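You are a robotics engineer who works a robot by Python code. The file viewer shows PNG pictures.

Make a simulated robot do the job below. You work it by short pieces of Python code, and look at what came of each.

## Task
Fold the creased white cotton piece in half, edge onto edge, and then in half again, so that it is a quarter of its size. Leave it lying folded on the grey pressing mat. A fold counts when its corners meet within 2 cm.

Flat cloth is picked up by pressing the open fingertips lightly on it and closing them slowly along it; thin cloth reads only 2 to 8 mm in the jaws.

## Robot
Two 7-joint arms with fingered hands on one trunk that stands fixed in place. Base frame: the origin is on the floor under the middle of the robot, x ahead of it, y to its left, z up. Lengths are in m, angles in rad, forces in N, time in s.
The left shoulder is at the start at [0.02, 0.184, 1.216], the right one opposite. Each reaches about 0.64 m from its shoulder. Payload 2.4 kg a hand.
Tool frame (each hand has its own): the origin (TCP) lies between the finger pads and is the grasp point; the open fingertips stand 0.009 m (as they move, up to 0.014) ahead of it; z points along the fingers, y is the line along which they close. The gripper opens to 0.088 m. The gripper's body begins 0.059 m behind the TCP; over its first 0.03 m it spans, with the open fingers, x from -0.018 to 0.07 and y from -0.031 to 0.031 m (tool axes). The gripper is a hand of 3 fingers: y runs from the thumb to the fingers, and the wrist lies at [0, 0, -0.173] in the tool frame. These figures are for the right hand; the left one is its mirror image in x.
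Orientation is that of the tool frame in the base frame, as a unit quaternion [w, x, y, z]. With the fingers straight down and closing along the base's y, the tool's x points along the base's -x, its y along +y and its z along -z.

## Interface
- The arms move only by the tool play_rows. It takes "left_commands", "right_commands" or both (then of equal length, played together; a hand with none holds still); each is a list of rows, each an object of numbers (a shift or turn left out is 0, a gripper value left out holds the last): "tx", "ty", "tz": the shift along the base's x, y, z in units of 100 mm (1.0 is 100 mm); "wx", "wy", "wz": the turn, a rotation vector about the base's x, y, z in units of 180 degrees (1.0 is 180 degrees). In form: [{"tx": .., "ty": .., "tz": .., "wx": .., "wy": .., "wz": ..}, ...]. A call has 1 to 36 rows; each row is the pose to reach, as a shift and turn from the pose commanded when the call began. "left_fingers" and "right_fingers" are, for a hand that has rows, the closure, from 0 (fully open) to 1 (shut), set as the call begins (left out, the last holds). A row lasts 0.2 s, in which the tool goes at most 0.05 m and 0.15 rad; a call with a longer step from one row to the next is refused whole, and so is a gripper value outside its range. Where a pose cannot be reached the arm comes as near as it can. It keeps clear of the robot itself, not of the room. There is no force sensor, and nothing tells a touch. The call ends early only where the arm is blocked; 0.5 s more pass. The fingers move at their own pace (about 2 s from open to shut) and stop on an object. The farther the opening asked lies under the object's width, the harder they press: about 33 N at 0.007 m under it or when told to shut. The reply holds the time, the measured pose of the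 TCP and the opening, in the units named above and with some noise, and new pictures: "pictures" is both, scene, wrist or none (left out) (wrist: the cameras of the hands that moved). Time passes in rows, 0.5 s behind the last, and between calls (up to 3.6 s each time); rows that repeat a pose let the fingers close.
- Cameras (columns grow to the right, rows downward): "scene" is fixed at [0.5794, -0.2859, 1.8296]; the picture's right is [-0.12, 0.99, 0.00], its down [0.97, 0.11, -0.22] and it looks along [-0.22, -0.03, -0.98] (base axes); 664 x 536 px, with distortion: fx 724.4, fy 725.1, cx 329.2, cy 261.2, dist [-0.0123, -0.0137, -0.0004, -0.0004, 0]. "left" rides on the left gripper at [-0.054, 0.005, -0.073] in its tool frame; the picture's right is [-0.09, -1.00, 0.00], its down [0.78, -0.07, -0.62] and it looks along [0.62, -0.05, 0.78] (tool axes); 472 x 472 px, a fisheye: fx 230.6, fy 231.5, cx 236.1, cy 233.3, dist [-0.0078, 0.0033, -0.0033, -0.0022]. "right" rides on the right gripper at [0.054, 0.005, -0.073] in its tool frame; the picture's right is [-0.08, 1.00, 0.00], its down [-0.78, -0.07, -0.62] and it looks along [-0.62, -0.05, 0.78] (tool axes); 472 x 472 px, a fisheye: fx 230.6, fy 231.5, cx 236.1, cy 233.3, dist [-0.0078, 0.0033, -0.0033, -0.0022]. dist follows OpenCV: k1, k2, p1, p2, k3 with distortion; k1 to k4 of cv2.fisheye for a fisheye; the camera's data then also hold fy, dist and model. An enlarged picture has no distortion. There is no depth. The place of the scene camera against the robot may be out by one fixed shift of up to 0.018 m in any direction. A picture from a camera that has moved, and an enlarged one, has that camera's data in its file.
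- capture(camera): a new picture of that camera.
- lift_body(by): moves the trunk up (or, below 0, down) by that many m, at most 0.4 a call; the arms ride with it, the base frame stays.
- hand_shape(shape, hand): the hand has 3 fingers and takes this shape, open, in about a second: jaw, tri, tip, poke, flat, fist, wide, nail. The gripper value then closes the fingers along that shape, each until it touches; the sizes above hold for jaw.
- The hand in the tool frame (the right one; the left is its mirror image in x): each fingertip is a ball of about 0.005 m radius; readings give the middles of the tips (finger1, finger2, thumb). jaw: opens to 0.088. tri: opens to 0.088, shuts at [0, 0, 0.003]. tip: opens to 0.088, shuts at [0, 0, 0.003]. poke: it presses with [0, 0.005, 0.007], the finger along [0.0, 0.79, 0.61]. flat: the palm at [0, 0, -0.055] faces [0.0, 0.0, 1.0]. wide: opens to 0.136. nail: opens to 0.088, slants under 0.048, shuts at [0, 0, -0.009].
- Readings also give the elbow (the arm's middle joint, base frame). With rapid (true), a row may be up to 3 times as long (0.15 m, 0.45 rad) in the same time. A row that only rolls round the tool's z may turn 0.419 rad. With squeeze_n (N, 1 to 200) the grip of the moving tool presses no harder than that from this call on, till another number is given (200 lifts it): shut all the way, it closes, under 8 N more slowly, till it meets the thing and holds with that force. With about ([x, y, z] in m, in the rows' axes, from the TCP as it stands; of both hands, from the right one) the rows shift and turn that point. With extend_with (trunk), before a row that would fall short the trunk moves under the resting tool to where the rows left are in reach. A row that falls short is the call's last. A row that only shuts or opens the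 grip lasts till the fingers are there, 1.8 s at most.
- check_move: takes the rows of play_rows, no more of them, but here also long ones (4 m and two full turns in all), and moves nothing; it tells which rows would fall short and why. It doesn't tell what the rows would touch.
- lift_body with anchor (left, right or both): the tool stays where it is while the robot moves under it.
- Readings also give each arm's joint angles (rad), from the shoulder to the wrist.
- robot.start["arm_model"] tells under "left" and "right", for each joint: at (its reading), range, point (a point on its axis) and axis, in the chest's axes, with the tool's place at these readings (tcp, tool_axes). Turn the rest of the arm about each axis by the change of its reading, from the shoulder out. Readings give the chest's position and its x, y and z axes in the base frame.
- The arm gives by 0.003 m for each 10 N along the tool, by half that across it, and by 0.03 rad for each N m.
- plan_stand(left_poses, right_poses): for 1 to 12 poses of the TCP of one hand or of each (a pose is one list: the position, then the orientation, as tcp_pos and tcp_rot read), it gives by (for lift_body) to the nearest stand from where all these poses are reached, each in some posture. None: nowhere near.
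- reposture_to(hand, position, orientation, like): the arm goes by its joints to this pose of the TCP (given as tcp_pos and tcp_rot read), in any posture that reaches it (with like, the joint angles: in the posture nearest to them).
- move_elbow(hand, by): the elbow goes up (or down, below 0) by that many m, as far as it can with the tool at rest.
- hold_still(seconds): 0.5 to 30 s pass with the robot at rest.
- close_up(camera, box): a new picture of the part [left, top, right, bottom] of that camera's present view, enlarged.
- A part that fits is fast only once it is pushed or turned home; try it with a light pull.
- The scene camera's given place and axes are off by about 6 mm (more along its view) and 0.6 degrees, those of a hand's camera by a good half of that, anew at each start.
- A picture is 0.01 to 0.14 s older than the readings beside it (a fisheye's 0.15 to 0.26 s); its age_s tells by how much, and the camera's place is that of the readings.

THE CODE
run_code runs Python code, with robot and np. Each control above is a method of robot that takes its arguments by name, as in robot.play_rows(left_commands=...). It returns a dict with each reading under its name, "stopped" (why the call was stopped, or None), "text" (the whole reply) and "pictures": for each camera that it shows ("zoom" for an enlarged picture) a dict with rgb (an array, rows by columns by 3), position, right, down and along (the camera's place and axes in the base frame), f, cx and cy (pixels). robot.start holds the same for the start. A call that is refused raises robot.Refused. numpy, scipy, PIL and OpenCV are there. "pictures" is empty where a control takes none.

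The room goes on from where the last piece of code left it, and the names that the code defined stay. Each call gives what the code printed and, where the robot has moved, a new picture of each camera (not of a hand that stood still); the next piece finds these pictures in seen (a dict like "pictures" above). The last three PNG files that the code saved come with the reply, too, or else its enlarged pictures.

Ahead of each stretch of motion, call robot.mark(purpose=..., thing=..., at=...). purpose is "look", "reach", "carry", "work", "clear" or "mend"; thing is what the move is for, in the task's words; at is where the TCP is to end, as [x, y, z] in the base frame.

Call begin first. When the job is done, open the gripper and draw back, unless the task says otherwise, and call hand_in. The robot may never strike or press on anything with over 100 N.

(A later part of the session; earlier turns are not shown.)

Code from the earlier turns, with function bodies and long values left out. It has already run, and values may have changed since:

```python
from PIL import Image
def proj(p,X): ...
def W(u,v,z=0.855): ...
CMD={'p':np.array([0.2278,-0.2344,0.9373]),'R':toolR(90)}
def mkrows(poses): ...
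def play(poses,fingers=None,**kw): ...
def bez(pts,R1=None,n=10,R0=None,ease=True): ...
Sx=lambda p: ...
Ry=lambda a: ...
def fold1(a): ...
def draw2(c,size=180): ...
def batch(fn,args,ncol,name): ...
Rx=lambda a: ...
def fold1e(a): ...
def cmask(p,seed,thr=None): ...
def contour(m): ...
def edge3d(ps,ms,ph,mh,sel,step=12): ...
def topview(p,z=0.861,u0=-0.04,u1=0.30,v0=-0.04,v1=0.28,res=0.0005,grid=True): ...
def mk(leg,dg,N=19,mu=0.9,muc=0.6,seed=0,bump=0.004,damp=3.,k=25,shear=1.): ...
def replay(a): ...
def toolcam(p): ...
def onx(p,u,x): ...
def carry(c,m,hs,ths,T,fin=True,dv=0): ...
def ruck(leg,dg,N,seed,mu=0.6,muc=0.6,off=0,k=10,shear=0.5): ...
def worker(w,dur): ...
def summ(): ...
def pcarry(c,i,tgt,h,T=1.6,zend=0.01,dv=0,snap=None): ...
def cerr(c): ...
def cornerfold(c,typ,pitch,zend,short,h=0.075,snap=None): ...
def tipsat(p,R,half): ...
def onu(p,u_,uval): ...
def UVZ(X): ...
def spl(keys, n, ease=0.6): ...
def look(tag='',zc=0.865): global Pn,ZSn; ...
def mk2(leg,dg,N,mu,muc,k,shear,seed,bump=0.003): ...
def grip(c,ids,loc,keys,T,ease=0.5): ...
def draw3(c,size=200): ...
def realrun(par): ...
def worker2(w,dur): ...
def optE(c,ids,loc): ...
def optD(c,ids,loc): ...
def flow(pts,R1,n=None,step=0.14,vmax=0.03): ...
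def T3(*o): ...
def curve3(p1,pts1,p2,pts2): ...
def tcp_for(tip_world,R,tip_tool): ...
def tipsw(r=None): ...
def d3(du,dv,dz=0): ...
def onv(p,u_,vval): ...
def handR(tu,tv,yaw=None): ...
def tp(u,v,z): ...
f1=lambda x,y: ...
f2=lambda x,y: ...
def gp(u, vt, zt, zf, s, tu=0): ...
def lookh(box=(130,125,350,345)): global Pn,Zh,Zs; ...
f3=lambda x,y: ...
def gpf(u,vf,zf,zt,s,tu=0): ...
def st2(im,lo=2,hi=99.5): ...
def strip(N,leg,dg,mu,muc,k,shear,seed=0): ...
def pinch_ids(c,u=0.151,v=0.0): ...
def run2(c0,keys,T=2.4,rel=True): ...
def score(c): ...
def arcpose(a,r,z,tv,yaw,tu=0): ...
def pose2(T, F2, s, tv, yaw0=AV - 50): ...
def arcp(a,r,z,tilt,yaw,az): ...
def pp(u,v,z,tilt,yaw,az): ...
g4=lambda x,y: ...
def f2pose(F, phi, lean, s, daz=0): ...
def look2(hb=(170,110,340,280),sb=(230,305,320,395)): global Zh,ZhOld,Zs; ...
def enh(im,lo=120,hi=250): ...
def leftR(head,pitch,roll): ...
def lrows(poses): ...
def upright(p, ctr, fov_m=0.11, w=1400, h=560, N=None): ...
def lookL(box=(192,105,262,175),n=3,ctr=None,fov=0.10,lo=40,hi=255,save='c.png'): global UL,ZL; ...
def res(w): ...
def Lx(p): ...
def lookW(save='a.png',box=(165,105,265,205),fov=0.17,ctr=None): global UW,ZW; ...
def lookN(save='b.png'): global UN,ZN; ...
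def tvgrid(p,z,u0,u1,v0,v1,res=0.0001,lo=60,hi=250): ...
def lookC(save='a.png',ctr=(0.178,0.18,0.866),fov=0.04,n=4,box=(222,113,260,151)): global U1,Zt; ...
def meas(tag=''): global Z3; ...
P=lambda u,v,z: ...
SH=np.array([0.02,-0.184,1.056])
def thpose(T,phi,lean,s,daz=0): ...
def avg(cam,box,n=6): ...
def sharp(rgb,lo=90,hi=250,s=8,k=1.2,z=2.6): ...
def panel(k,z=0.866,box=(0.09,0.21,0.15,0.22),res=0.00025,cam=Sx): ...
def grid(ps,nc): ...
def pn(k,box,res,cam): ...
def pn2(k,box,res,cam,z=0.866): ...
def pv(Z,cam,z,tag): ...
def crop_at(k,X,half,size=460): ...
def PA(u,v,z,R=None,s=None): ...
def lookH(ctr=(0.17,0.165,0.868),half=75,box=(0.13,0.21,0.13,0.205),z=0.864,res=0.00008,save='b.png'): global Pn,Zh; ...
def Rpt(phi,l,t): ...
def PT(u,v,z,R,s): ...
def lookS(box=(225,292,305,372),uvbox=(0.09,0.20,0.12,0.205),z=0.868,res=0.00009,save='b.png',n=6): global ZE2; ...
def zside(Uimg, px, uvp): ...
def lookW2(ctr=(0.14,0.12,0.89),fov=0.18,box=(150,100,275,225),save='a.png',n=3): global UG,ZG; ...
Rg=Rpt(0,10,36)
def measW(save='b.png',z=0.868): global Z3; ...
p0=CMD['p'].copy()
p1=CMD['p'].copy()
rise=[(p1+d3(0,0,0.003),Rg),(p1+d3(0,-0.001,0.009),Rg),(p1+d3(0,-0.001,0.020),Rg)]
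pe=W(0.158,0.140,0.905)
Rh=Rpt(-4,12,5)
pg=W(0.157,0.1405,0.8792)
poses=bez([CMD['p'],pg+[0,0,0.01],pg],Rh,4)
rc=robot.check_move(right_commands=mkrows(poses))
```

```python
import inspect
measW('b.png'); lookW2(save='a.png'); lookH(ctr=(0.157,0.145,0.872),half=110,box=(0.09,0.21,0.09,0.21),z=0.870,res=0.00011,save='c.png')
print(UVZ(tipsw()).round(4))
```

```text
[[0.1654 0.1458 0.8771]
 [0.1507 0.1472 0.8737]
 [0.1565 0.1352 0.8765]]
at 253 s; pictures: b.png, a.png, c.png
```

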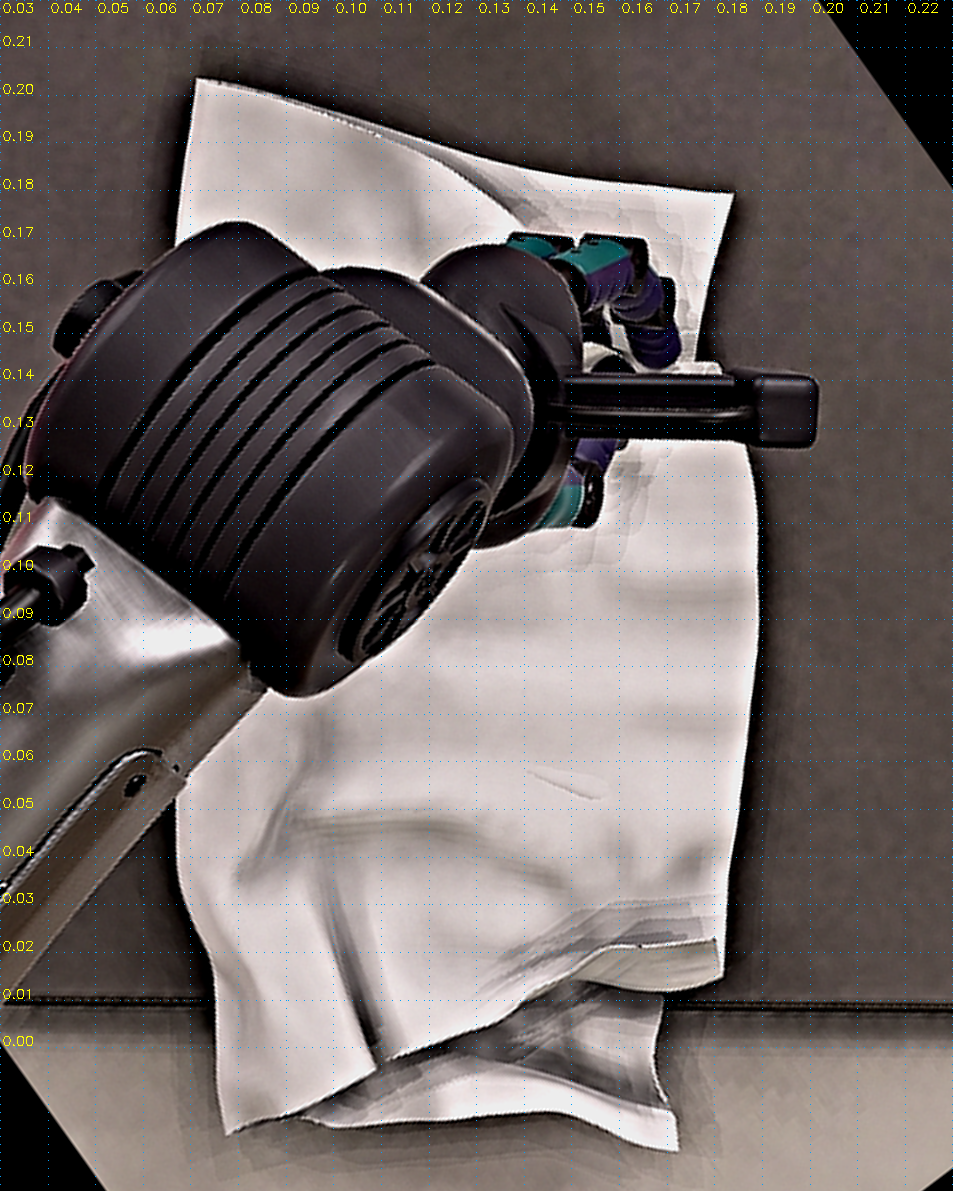

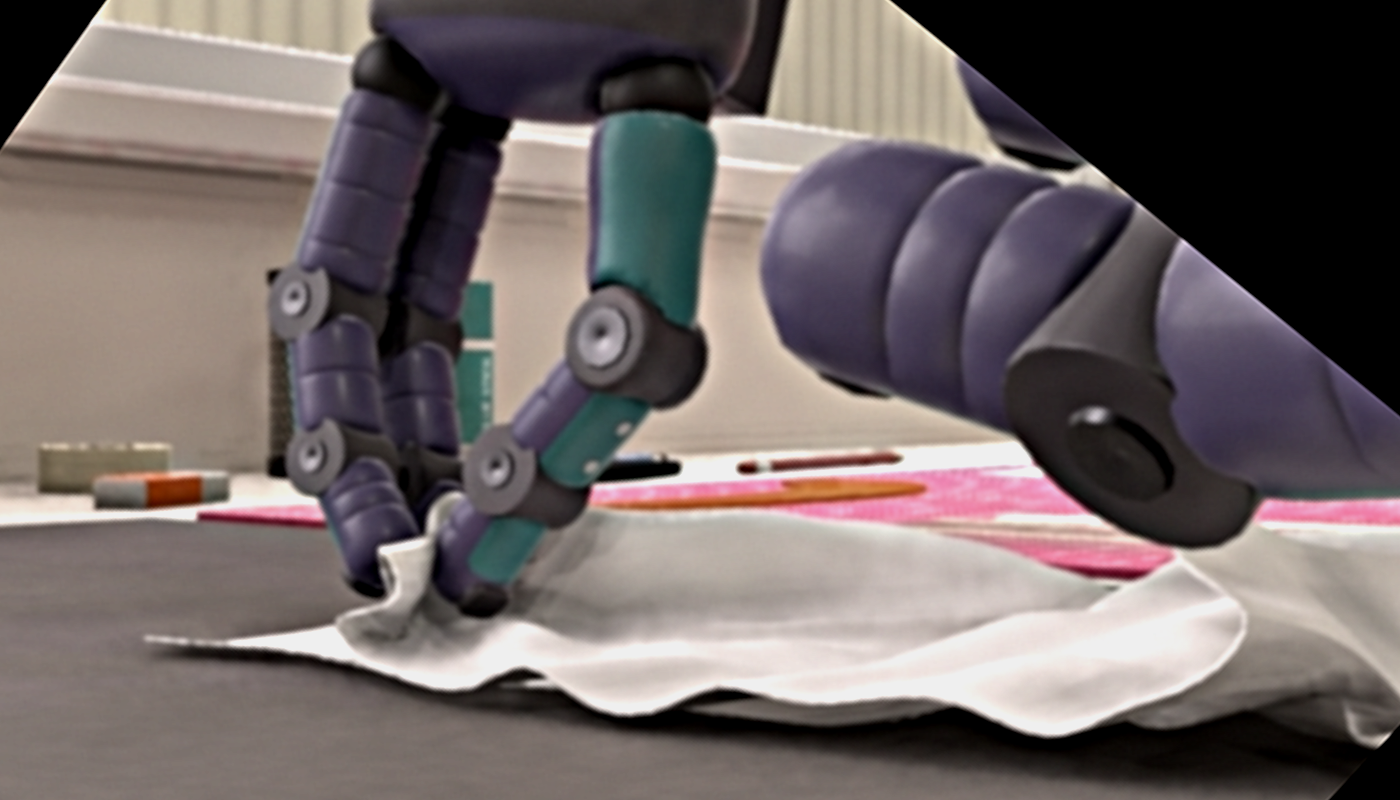

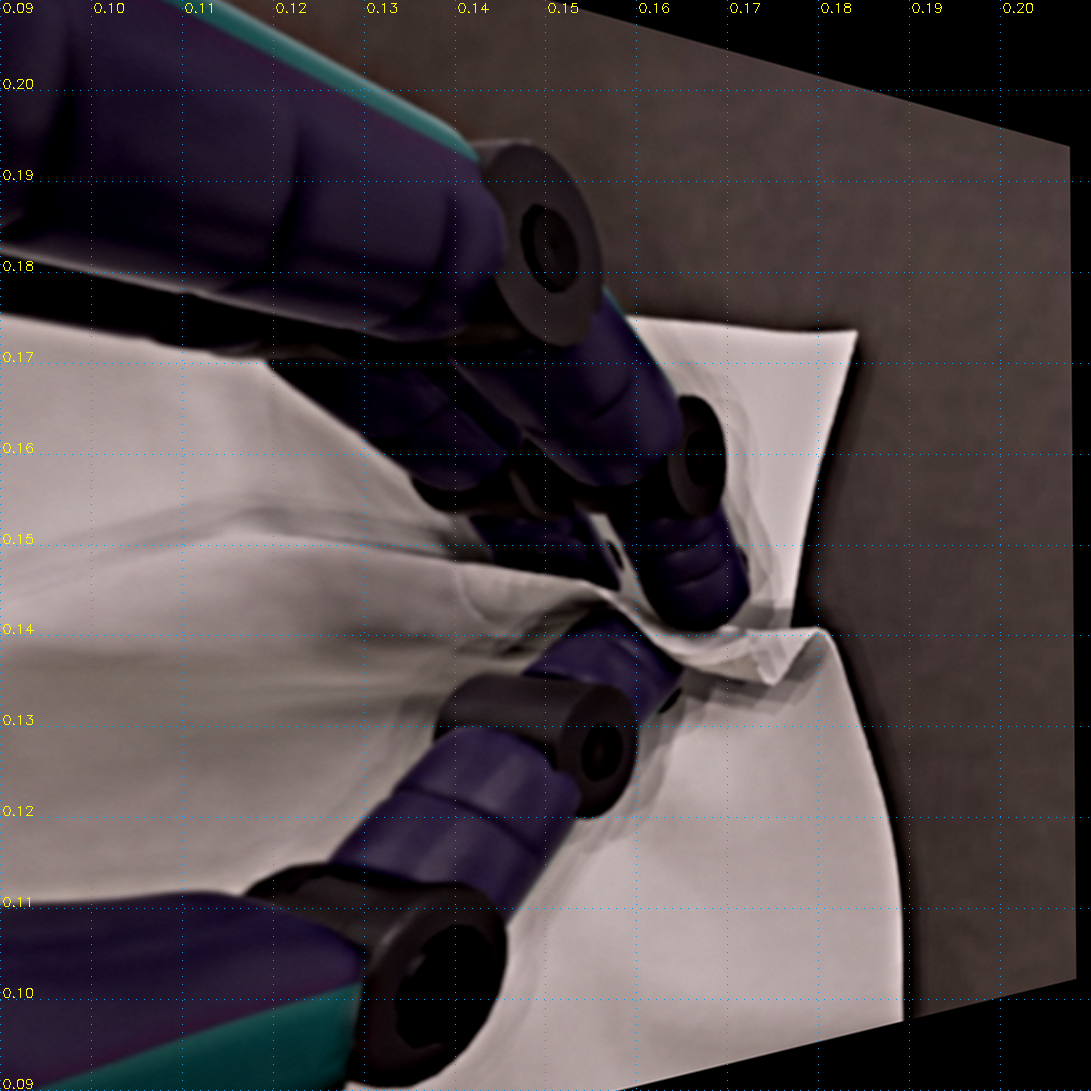

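```python
R0=CMD['R'];p0=CMD['p'].copy()
Rm=Rpt(-30,8,15)
ps=bez([p0,W(0.152,0.139,0.897),W(0.128,0.127,0.910)],Rm,7)
for p,R in ps: print(UVZ(p)[0].round(3),round(np.linalg.norm(p-0.173*R[:,2]-SH),3))
c=robot.check_move(right_commands=mkrows(ps));print(c['text'][:400])
```

```text
[0.156 0.14  0.883] 0.453
[0.153 0.139 0.888] 0.449
[0.15  0.137 0.893] 0.443
[0.145 0.135 0.899] 0.436
[0.139 0.132 0.903] 0.429
[0.133 0.129 0.907] 0.422
[0.128 0.127 0.91 ] 0.417
every row is in reach
right fingertips at the last pose, as now bent (base frame): [[0.453, -0.347, 0.908], [0.448, -0.361, 0.904], [0.442, -0.352, 0.904]]
at 253 s; pictures: scene
```

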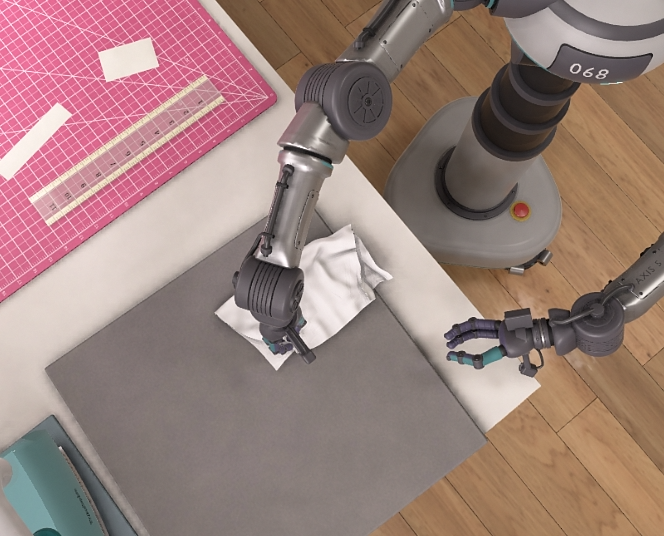

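```python
robot.mark(purpose='mend',thing='tucked corner of the white cotton piece',at=[float(x) for x in ps[-1][0]])
r=play(ps)
lookW2(ctr=(0.13,0.13,0.895),fov=0.16,save='a.png'); measW('b.png')
Pn=robot.capture(camera='right')['pictures']['right']
Z=avg('right',[130,130,400,400],3);Image.fromarray(sharp(Z['rgb'],20,270,8,0.6,1)).save('c.png')
```

```text
t 254.7 stop None pos [0.4462, -0.3518, 0.9096] rot [0.066, 0.793, 0.59, 0.135] open 0.0
 tips [[0.0079, 0.0019, 0.0052], [-0.0086, 0.0029, 0.0053], [-0.0006, -0.004, 0.0041]] q [2.121, 0.822, 0.59, 1.145, -0.935, -0.963, 0.316] elbow [0.1779, -0.3494, 1.1308] chest [0.0003, -0.0009, 1.0562]
 err mm [ 0.9  1.7 -0.4] deg [ 0.02 -0.33  0.03]
at 255 s; pictures: scene, right, a.png, b.png, c.png
```

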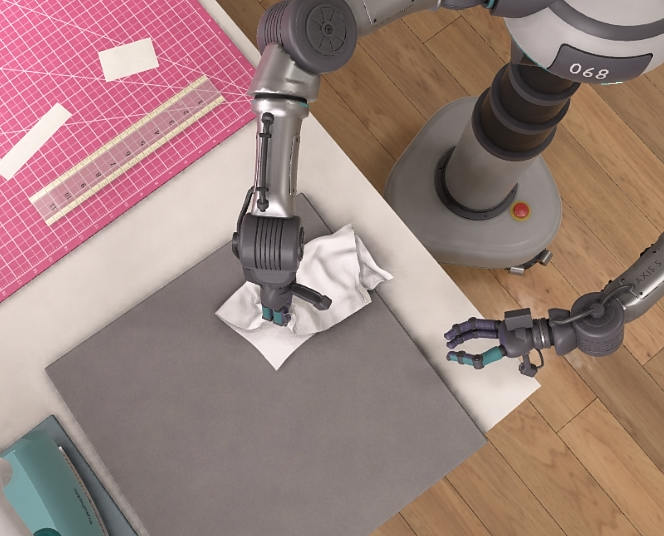

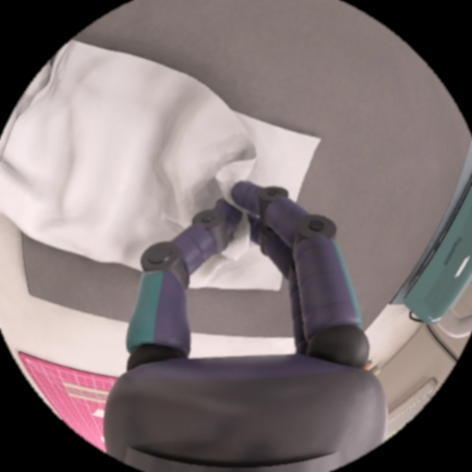

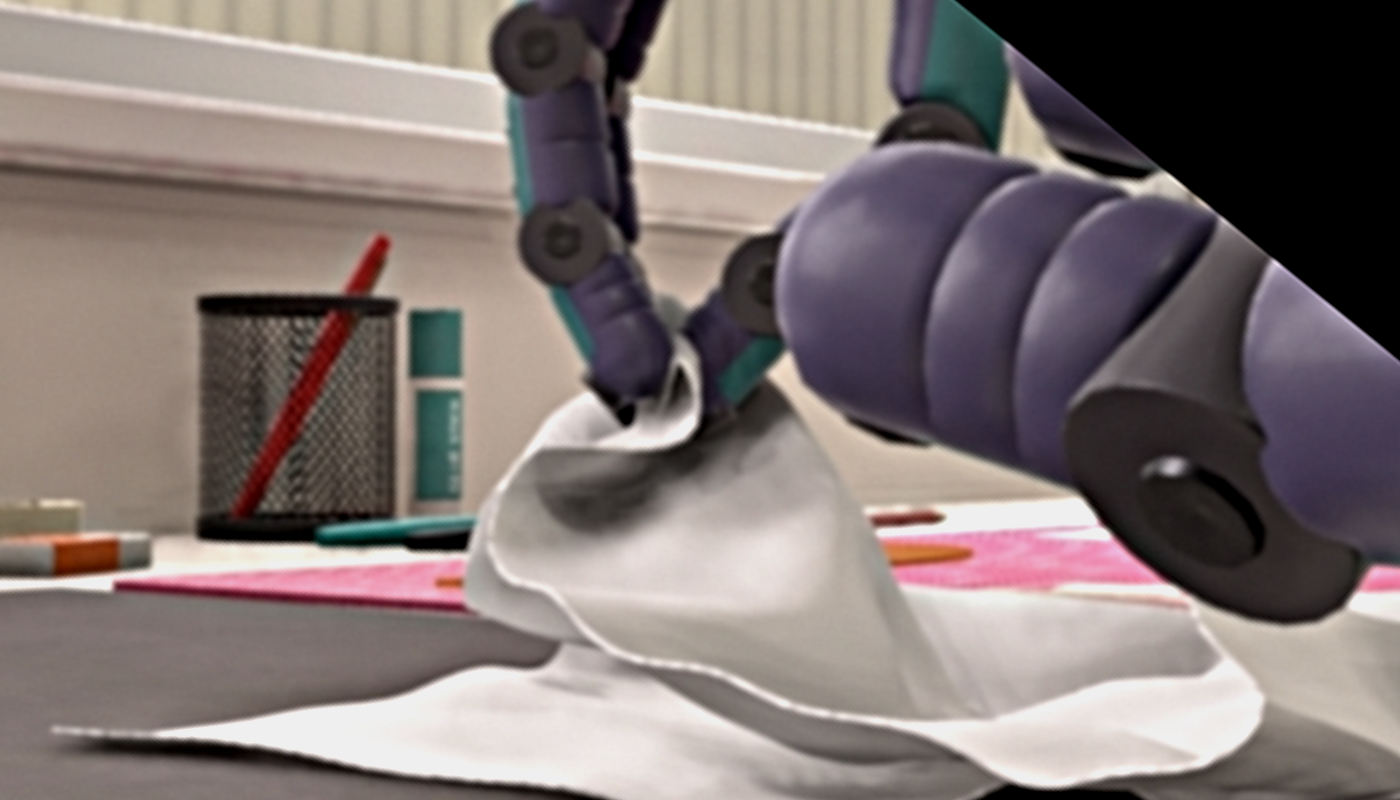

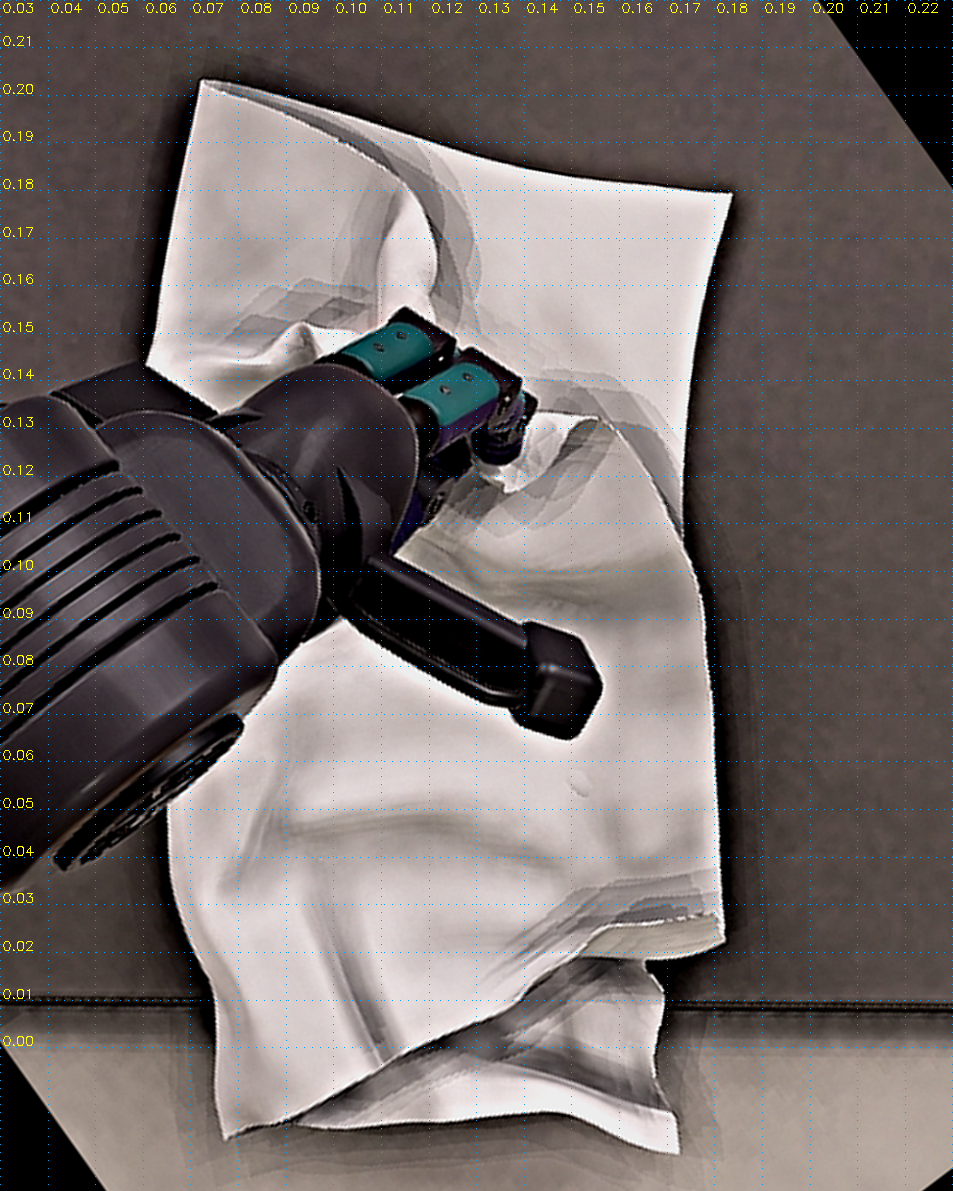

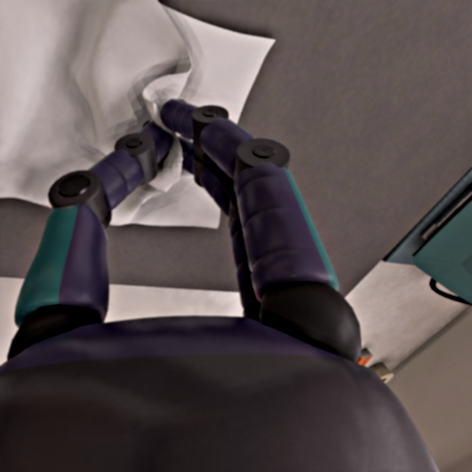

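```python
Pl=robot.capture(camera='left')['pictures']['left']
c=proj(Lx(Pl),W(0.13,0.13,0.895))[0];print(c)
lookC('a.png',ctr=(0.13,0.13,0.893),fov=0.075,box=(int(c[0]-32),int(c[1]-32),int(c[0]+32),int(c[1]+32)))
Pn=robot.capture(camera='right')['pictures']['right']
Z=avg('right',[170,130,310,300],4);Image.fromarray(sharp(Z['rgb'],40,270,8,0.8,1)).resize((930,1130),Image.BICUBIC).save('c.png')
lookS(box=(225,275,305,355),uvbox=(0.07,0.18,0.10,0.205),z=0.89,res=0.0001)
```

```text
[213.6639813  185.01928793]
at 255 s; pictures: a.png, c.png, b.png
```

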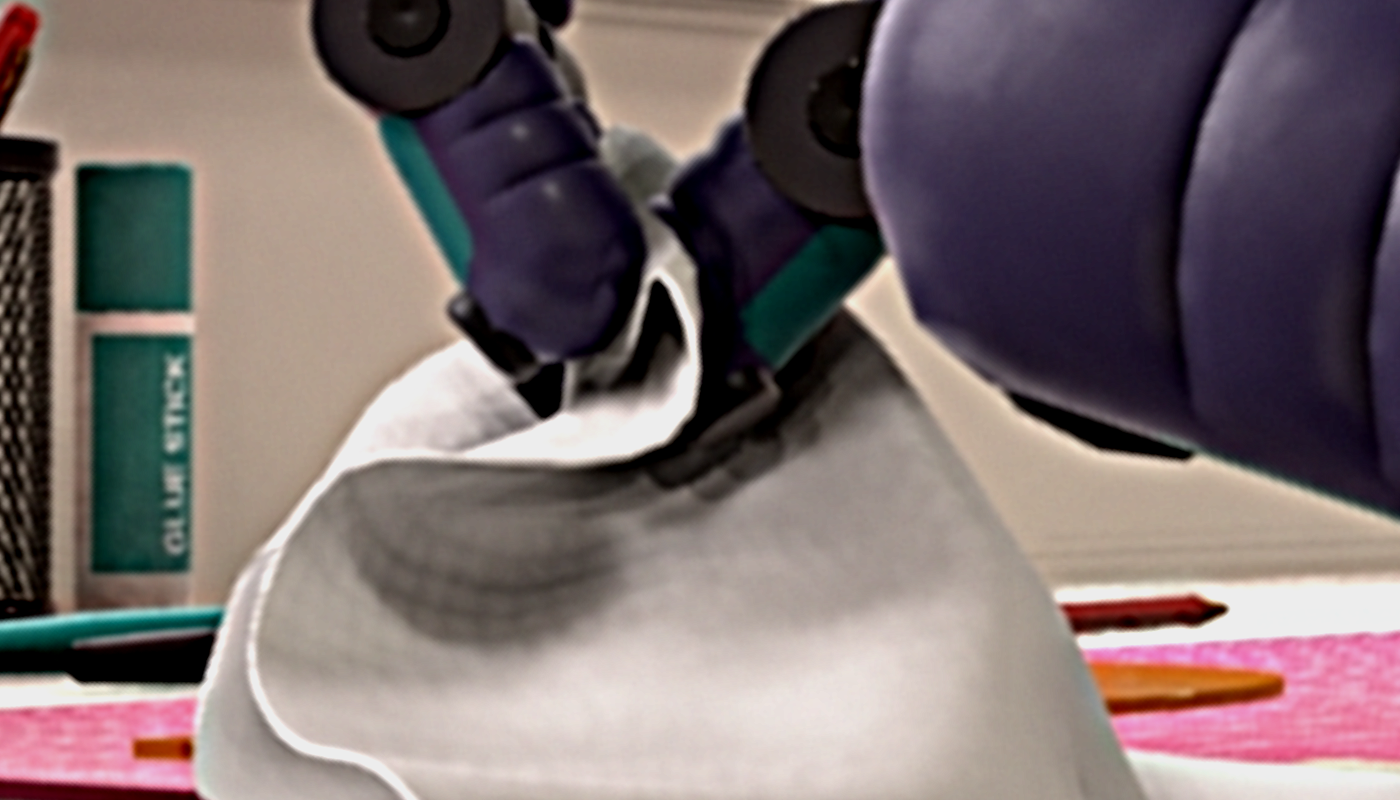

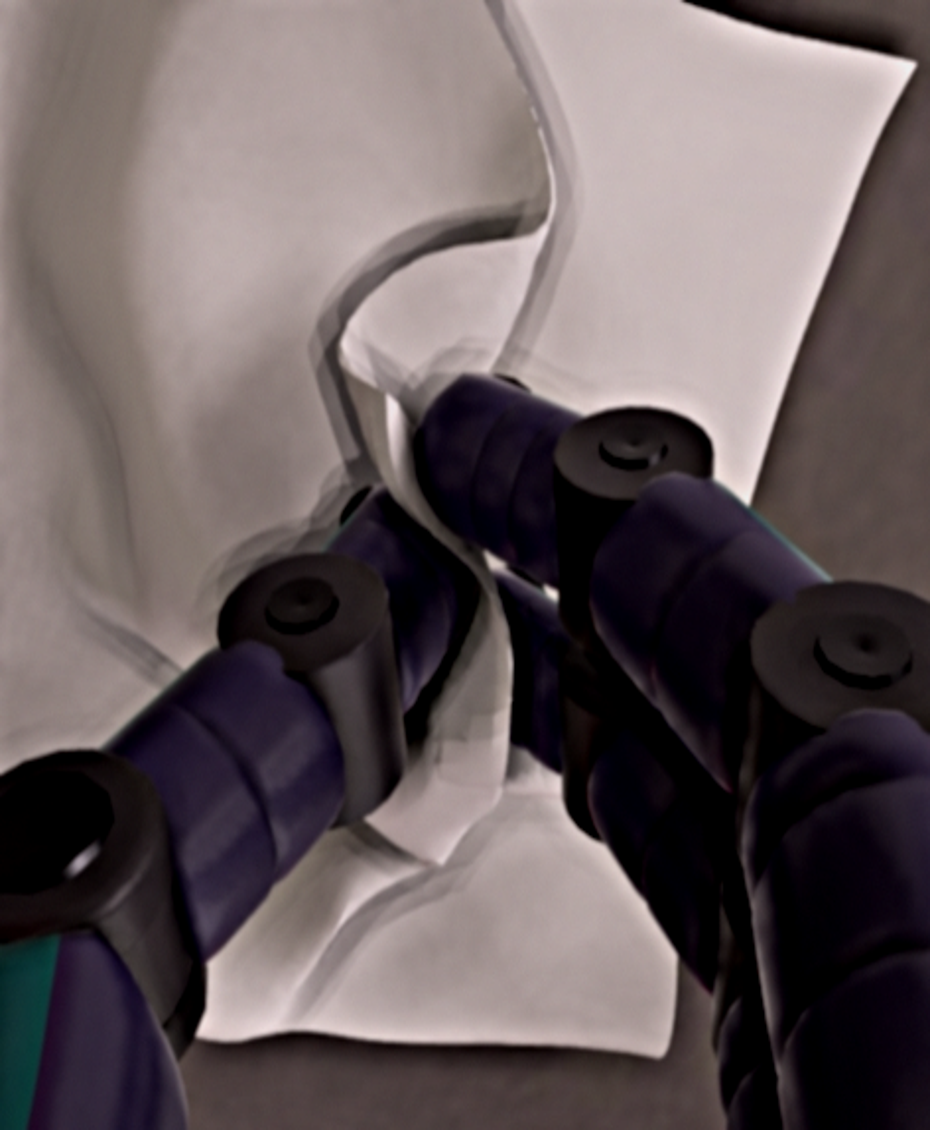

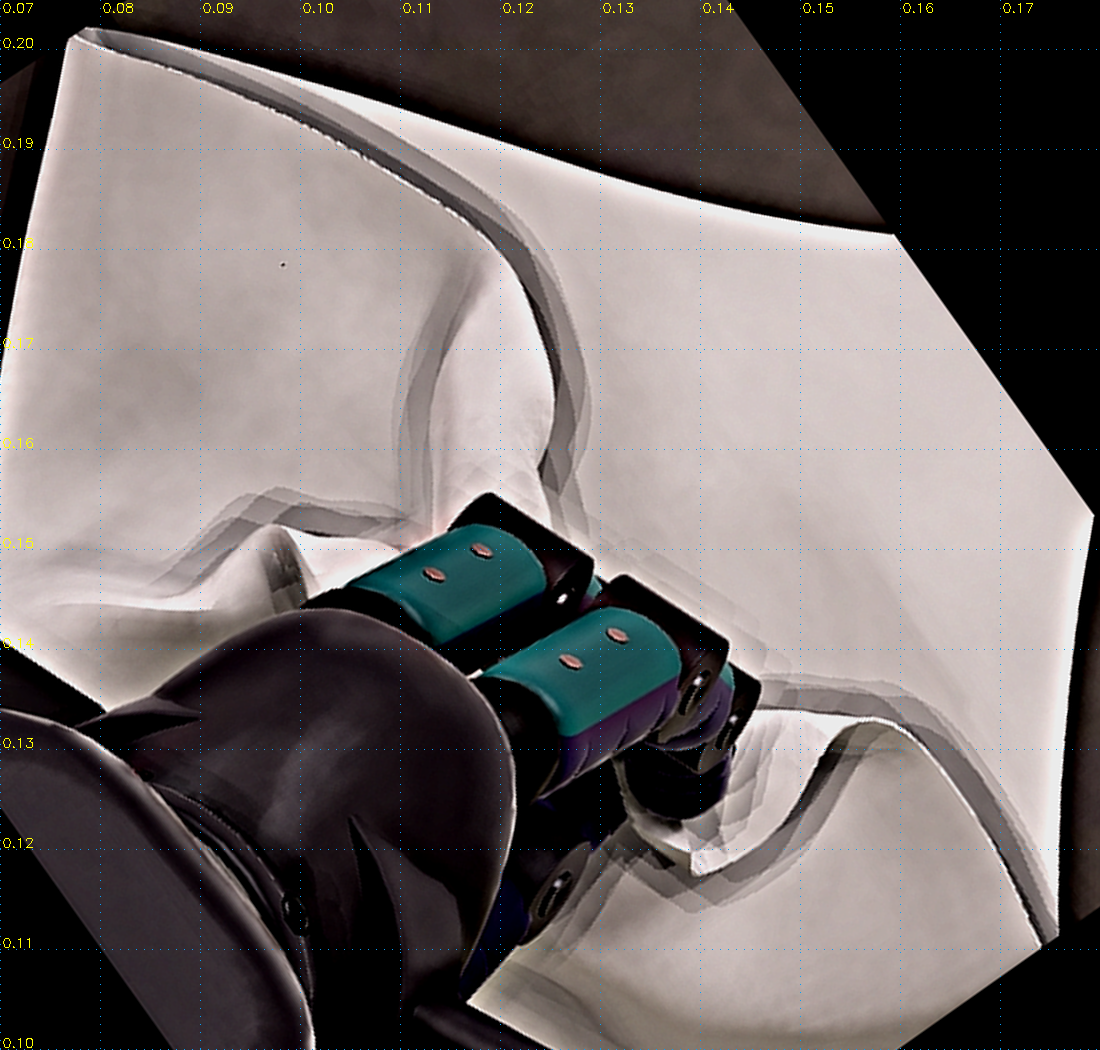

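```python
p0=CMD['p'].copy()
Rm=Rpt(-60,3,32)
ps=bez([p0,W(0.108,0.120,0.913),W(0.088,0.116,0.900)],Rm,7)
for p,R in ps: print(UVZ(p)[0].round(3),round(np.linalg.norm(p-0.173*R[:,2]-SH),3))
c=robot.check_move(right_commands=mkrows(ps));print(c['text'][:300])
if 'every row is in reach' in c['text']:
    robot.mark(purpose='mend',thing='tucked corner of the white cotton piece',at=[float(x) for x in ps[-1][0]])
    r=play(ps)
    lookW2(ctr=(0.11,0.13,0.89),fov=0.16,save='a.png'); measW('b.png')
    Z=avg('right',[130,100,400,370],3);Image.fromarray(sharp(Z['rgb'],20,270,8,0.6,1)).resize((950,950),Image.BICUBIC).save('c.png')
```

```text
[0.124 0.126 0.91 ] 0.41
[0.118 0.124 0.911] 0.402
[0.112 0.122 0.91 ] 0.393
[0.104 0.12  0.908] 0.384
[0.098 0.118 0.905] 0.378
[0.092 0.117 0.902] 0.373
[0.088 0.116 0.9  ] 0.371
every row is in reach
right fingertips at the last pose, as now bent (base frame): [[0.411, -0.363, 0.897], [0.415, -0.378, 0.897], [0.407, -0.372, 0.895]]
t 257.1 stop None pos [0.4072, -0.374, 0.9007] rot [0.154, 0.595, 0.754, 0.231] open 0.0
 tips [[0.0077, 0.0019, 0.0029], [-0.0086, 0.0029, 0.0053], [-0.0006, -0.004, 0.0041]] q [2.281, 1.236, 0.597, 1.517, -1.19, -0.745, -0.171] elbow [0.1026, -0.405, 1.1022] chest [0.0004, -0.001, 1.0564]
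 err mm [-1.1 -1.8  0.7] deg [-0.06 -0.15  0.35]
at 257 s; pictures: scene, right, a.png, b.png, c.png
```

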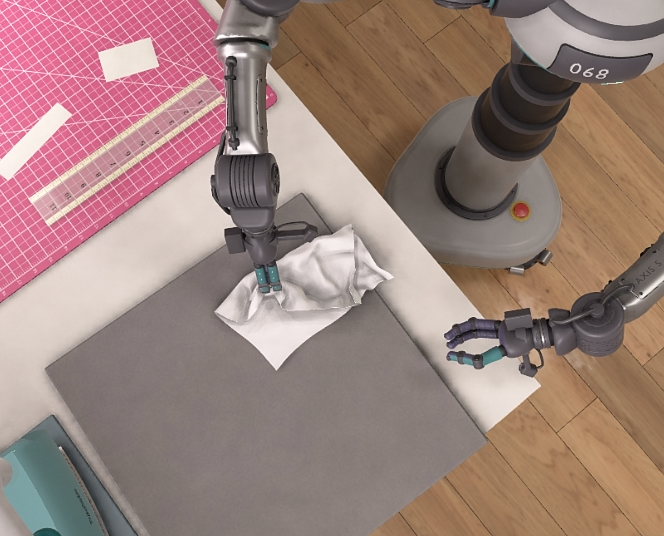

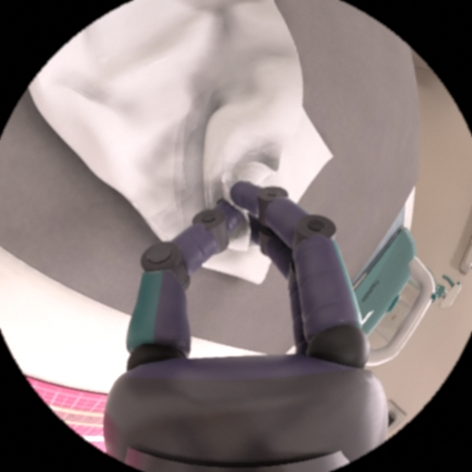

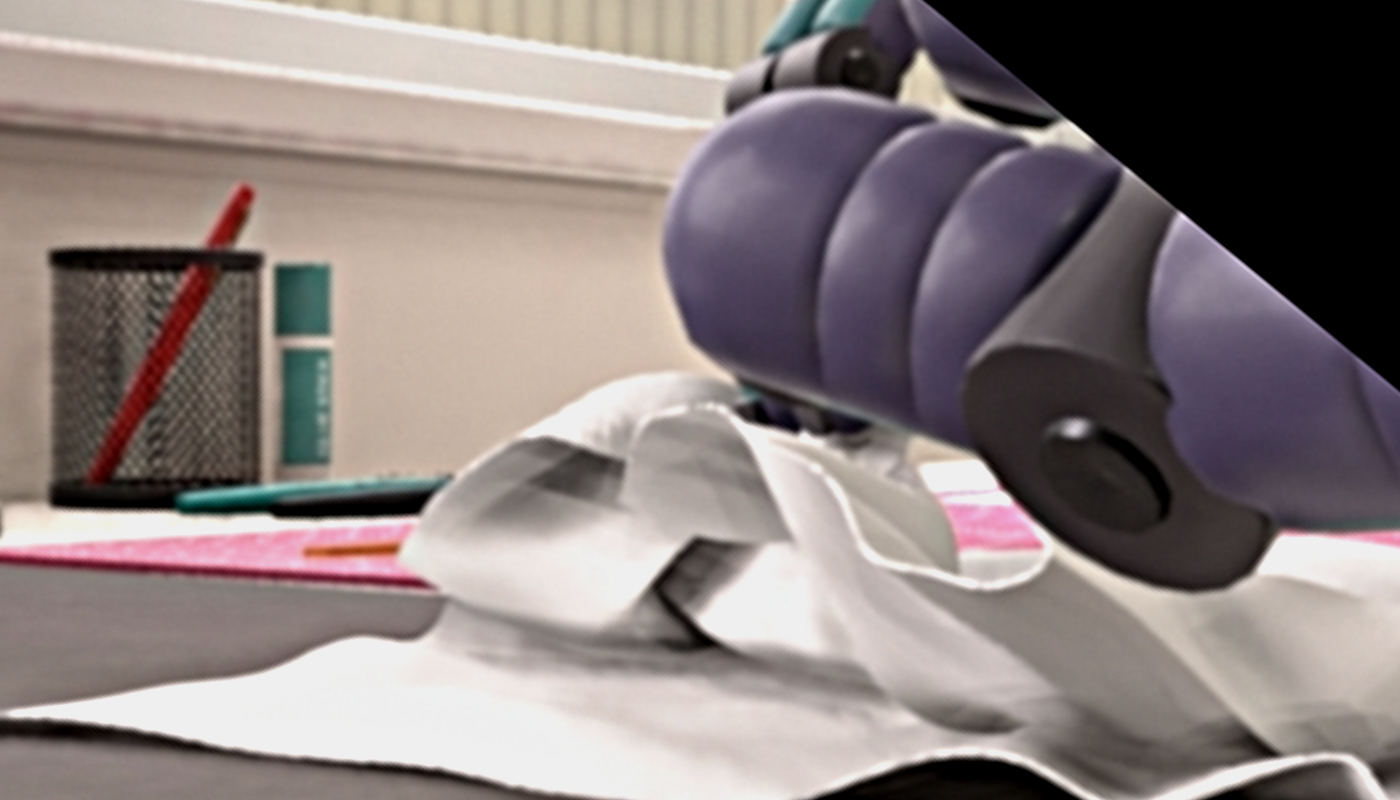

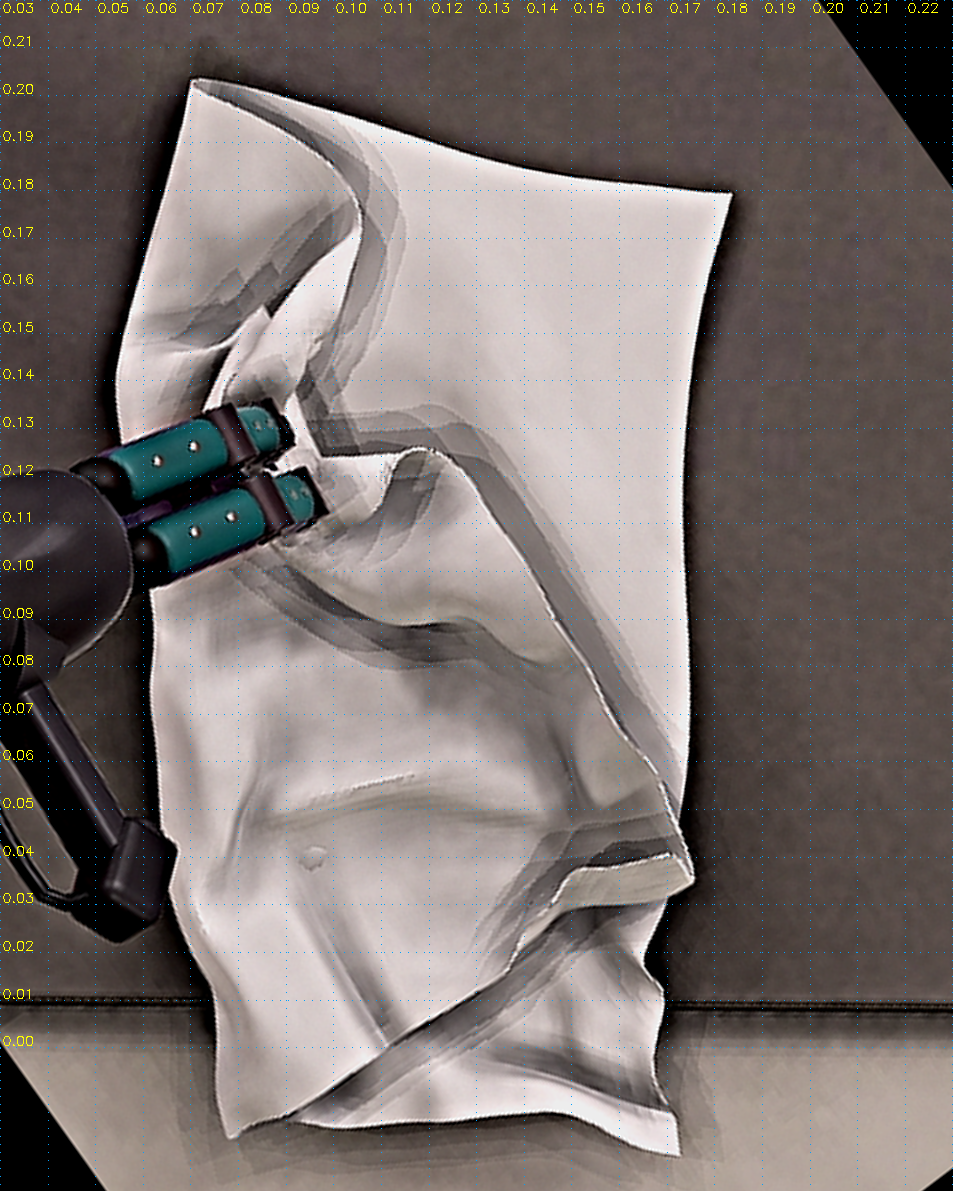

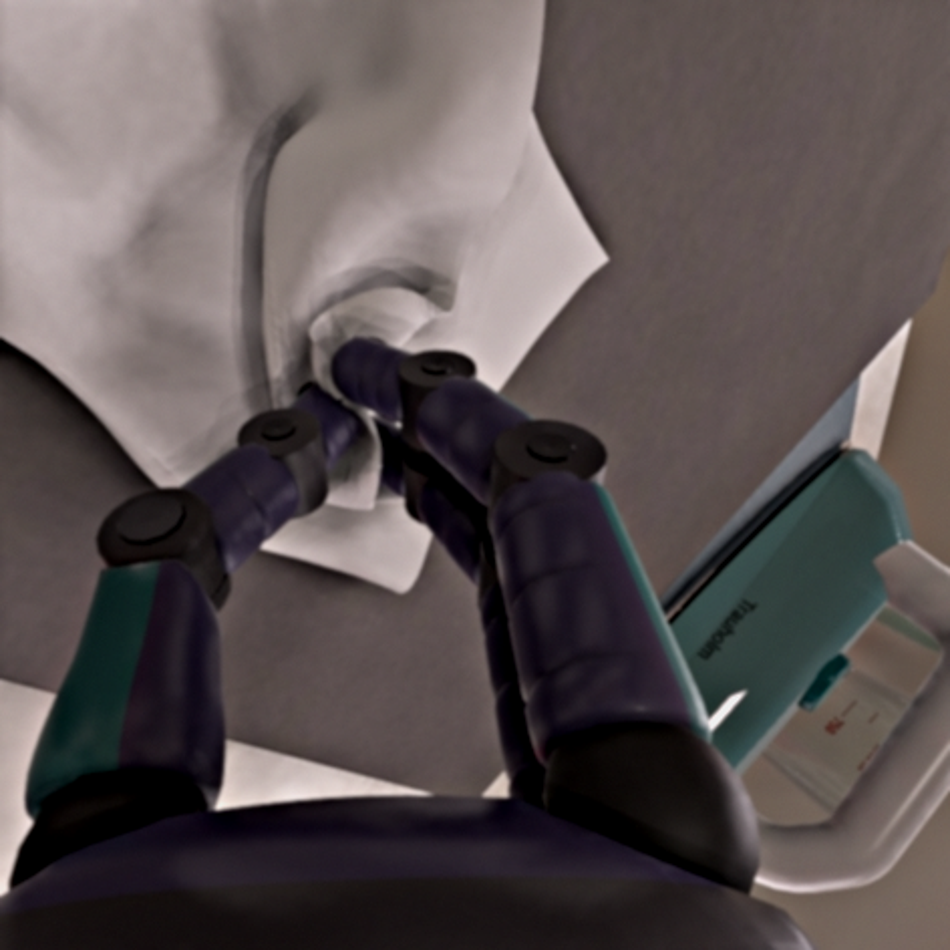

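```python
Pl=robot.capture(camera='left')['pictures']['left']
c=proj(Lx(Pl),W(0.10,0.135,0.885))[0];print(c)
lookC('a.png',ctr=(0.10,0.135,0.885),fov=0.07,n=6,box=(int(c[0]-28),int(c[1]-28),int(c[0]+28),int(c[1]+28)))
lookS(box=(228,262,308,342),uvbox=(0.05,0.15,0.08,0.205),z=0.89,res=0.00011)
```

```text
[200.74391502 187.12605377]
at 257 s; pictures: a.png, b.png
```

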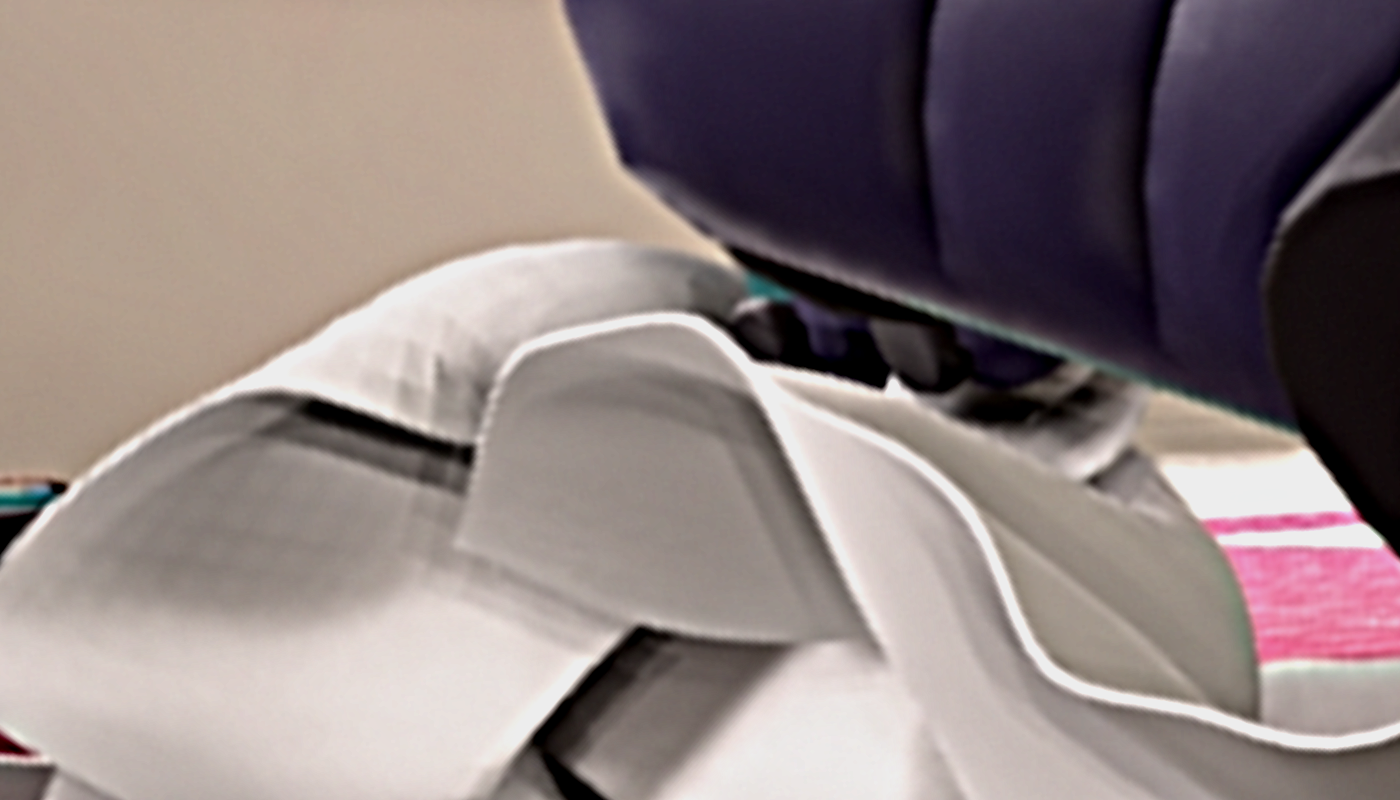

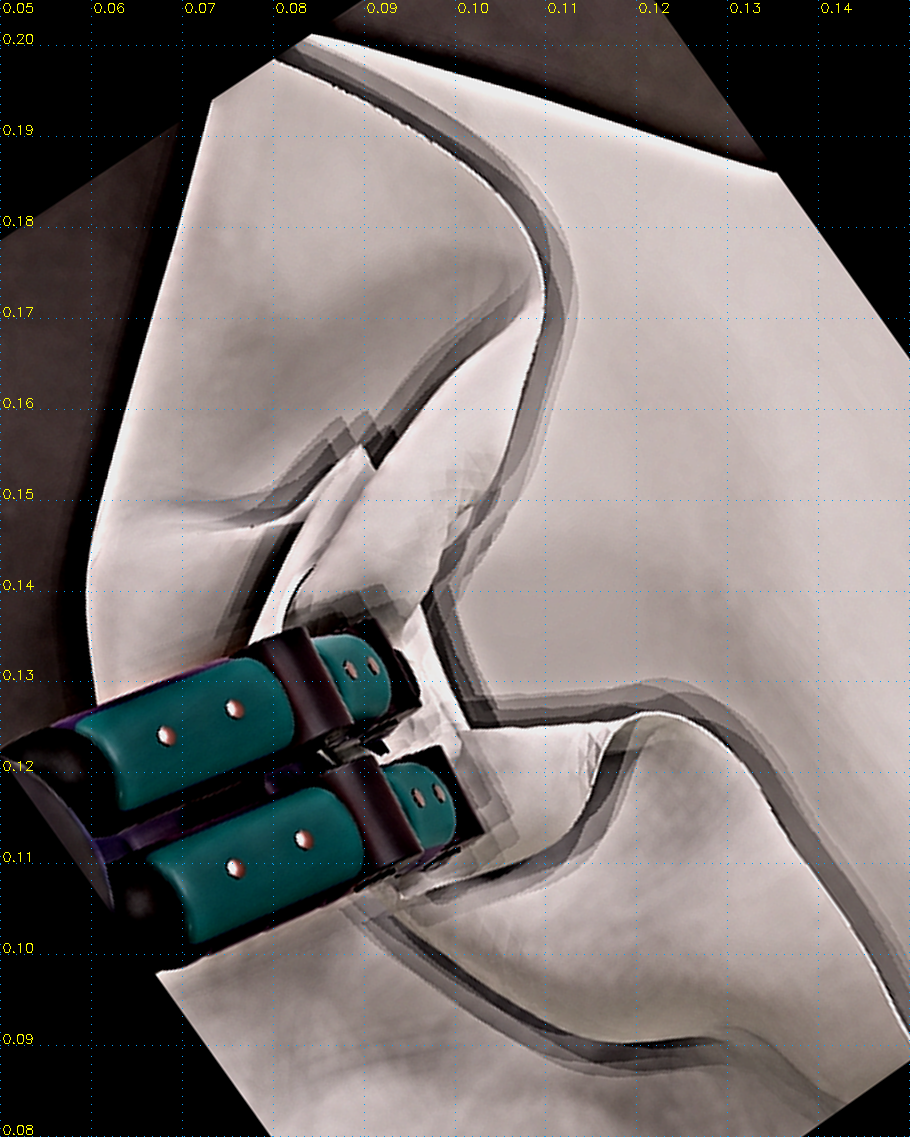

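```python
p0=CMD['p'].copy()
for Rm in [Rpt(-70,0,68),Rpt(-60,0,72),Rpt(-80,5,62)]:
    ps=bez([p0,W(0.078,0.118,0.905),W(0.068,0.120,0.903)],Rm,8)
    p,R=ps[-1]
    print(UVZ(p-0.173*R[:,2]).round(3),round(np.linalg.norm(p-0.173*R[:,2]-SH),3),UVZ(p+R@np.array([0,-0.035,-0.05])).round(3))
    c=robot.check_move(right_commands=mkrows(ps));print(c['text'][:300])
```

```text
[[-0.083  0.065  0.968]] 0.361 [[0.012 0.1   0.889]]
every row is in reach
right fingertips at the last pose, as now bent (base frame): [[0.398, -0.379, 0.904], [0.405, -0.394, 0.904], [0.399, -0.388, 0.898]]
[[-0.074  0.038  0.956]] 0.337 [[0.017 0.091 0.885]]
every row is in reach
right fingertips at the last pose, as now bent (base frame): [[0.399, -0.38, 0.904], [0.404, -0.395, 0.905], [0.399, -0.388, 0.898]]
[[-0.084  0.108  0.984]] 0.399 [[0.008 0.114 0.895]]
every row is in reach
right fingertips at the last pose, as now bent (base frame): [[0.395, -0.379, 0.903], [0.406, -0.391, 0.903], [0.398, -0.387, 0.898]]
at 257 s; pictures: scene
```

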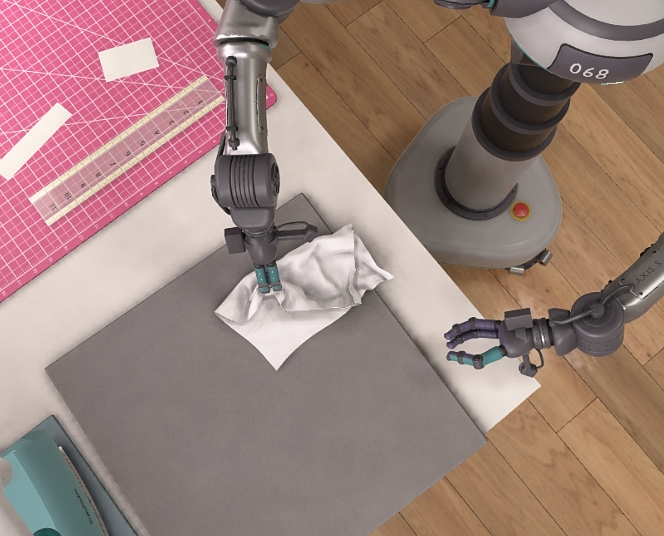

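```python
Rm=Rpt(-70,0,68)
ps=bez([p0,W(0.078,0.118,0.905),W(0.068,0.120,0.903)],Rm,8)
robot.mark(purpose='mend',thing='tucked corner of the white cotton piece',at=[float(x) for x in ps[-1][0]])
r=play(ps)
lookW2(ctr=(0.10,0.13,0.89),fov=0.13,save='a.png'); measW('b.png')
lookS(box=(222,255,302,335),uvbox=(0.04,0.14,0.08,0.20),z=0.895,res=0.00011,save='c.png')
```

```text
t 259.2 stop None pos [0.3959, -0.3875, 0.9022] rot [0.311, 0.462, 0.689, 0.464] open 0.0
 tips [[0.0077, 0.0019, 0.0029], [-0.0086, 0.0029, 0.0053], [-0.0006, -0.004, 0.0041]] q [2.238, 1.595, 0.555, 1.59, -0.192, -0.36, -1.543] elbow [0.039, -0.4259, 1.0417] chest [0.0003, -0.001, 1.0564]
 err mm [-0.3  1.1 -0.8] deg [-0.03  0.09  0.12]
at 259 s; pictures: scene, right, a.png, b.png, c.png
```

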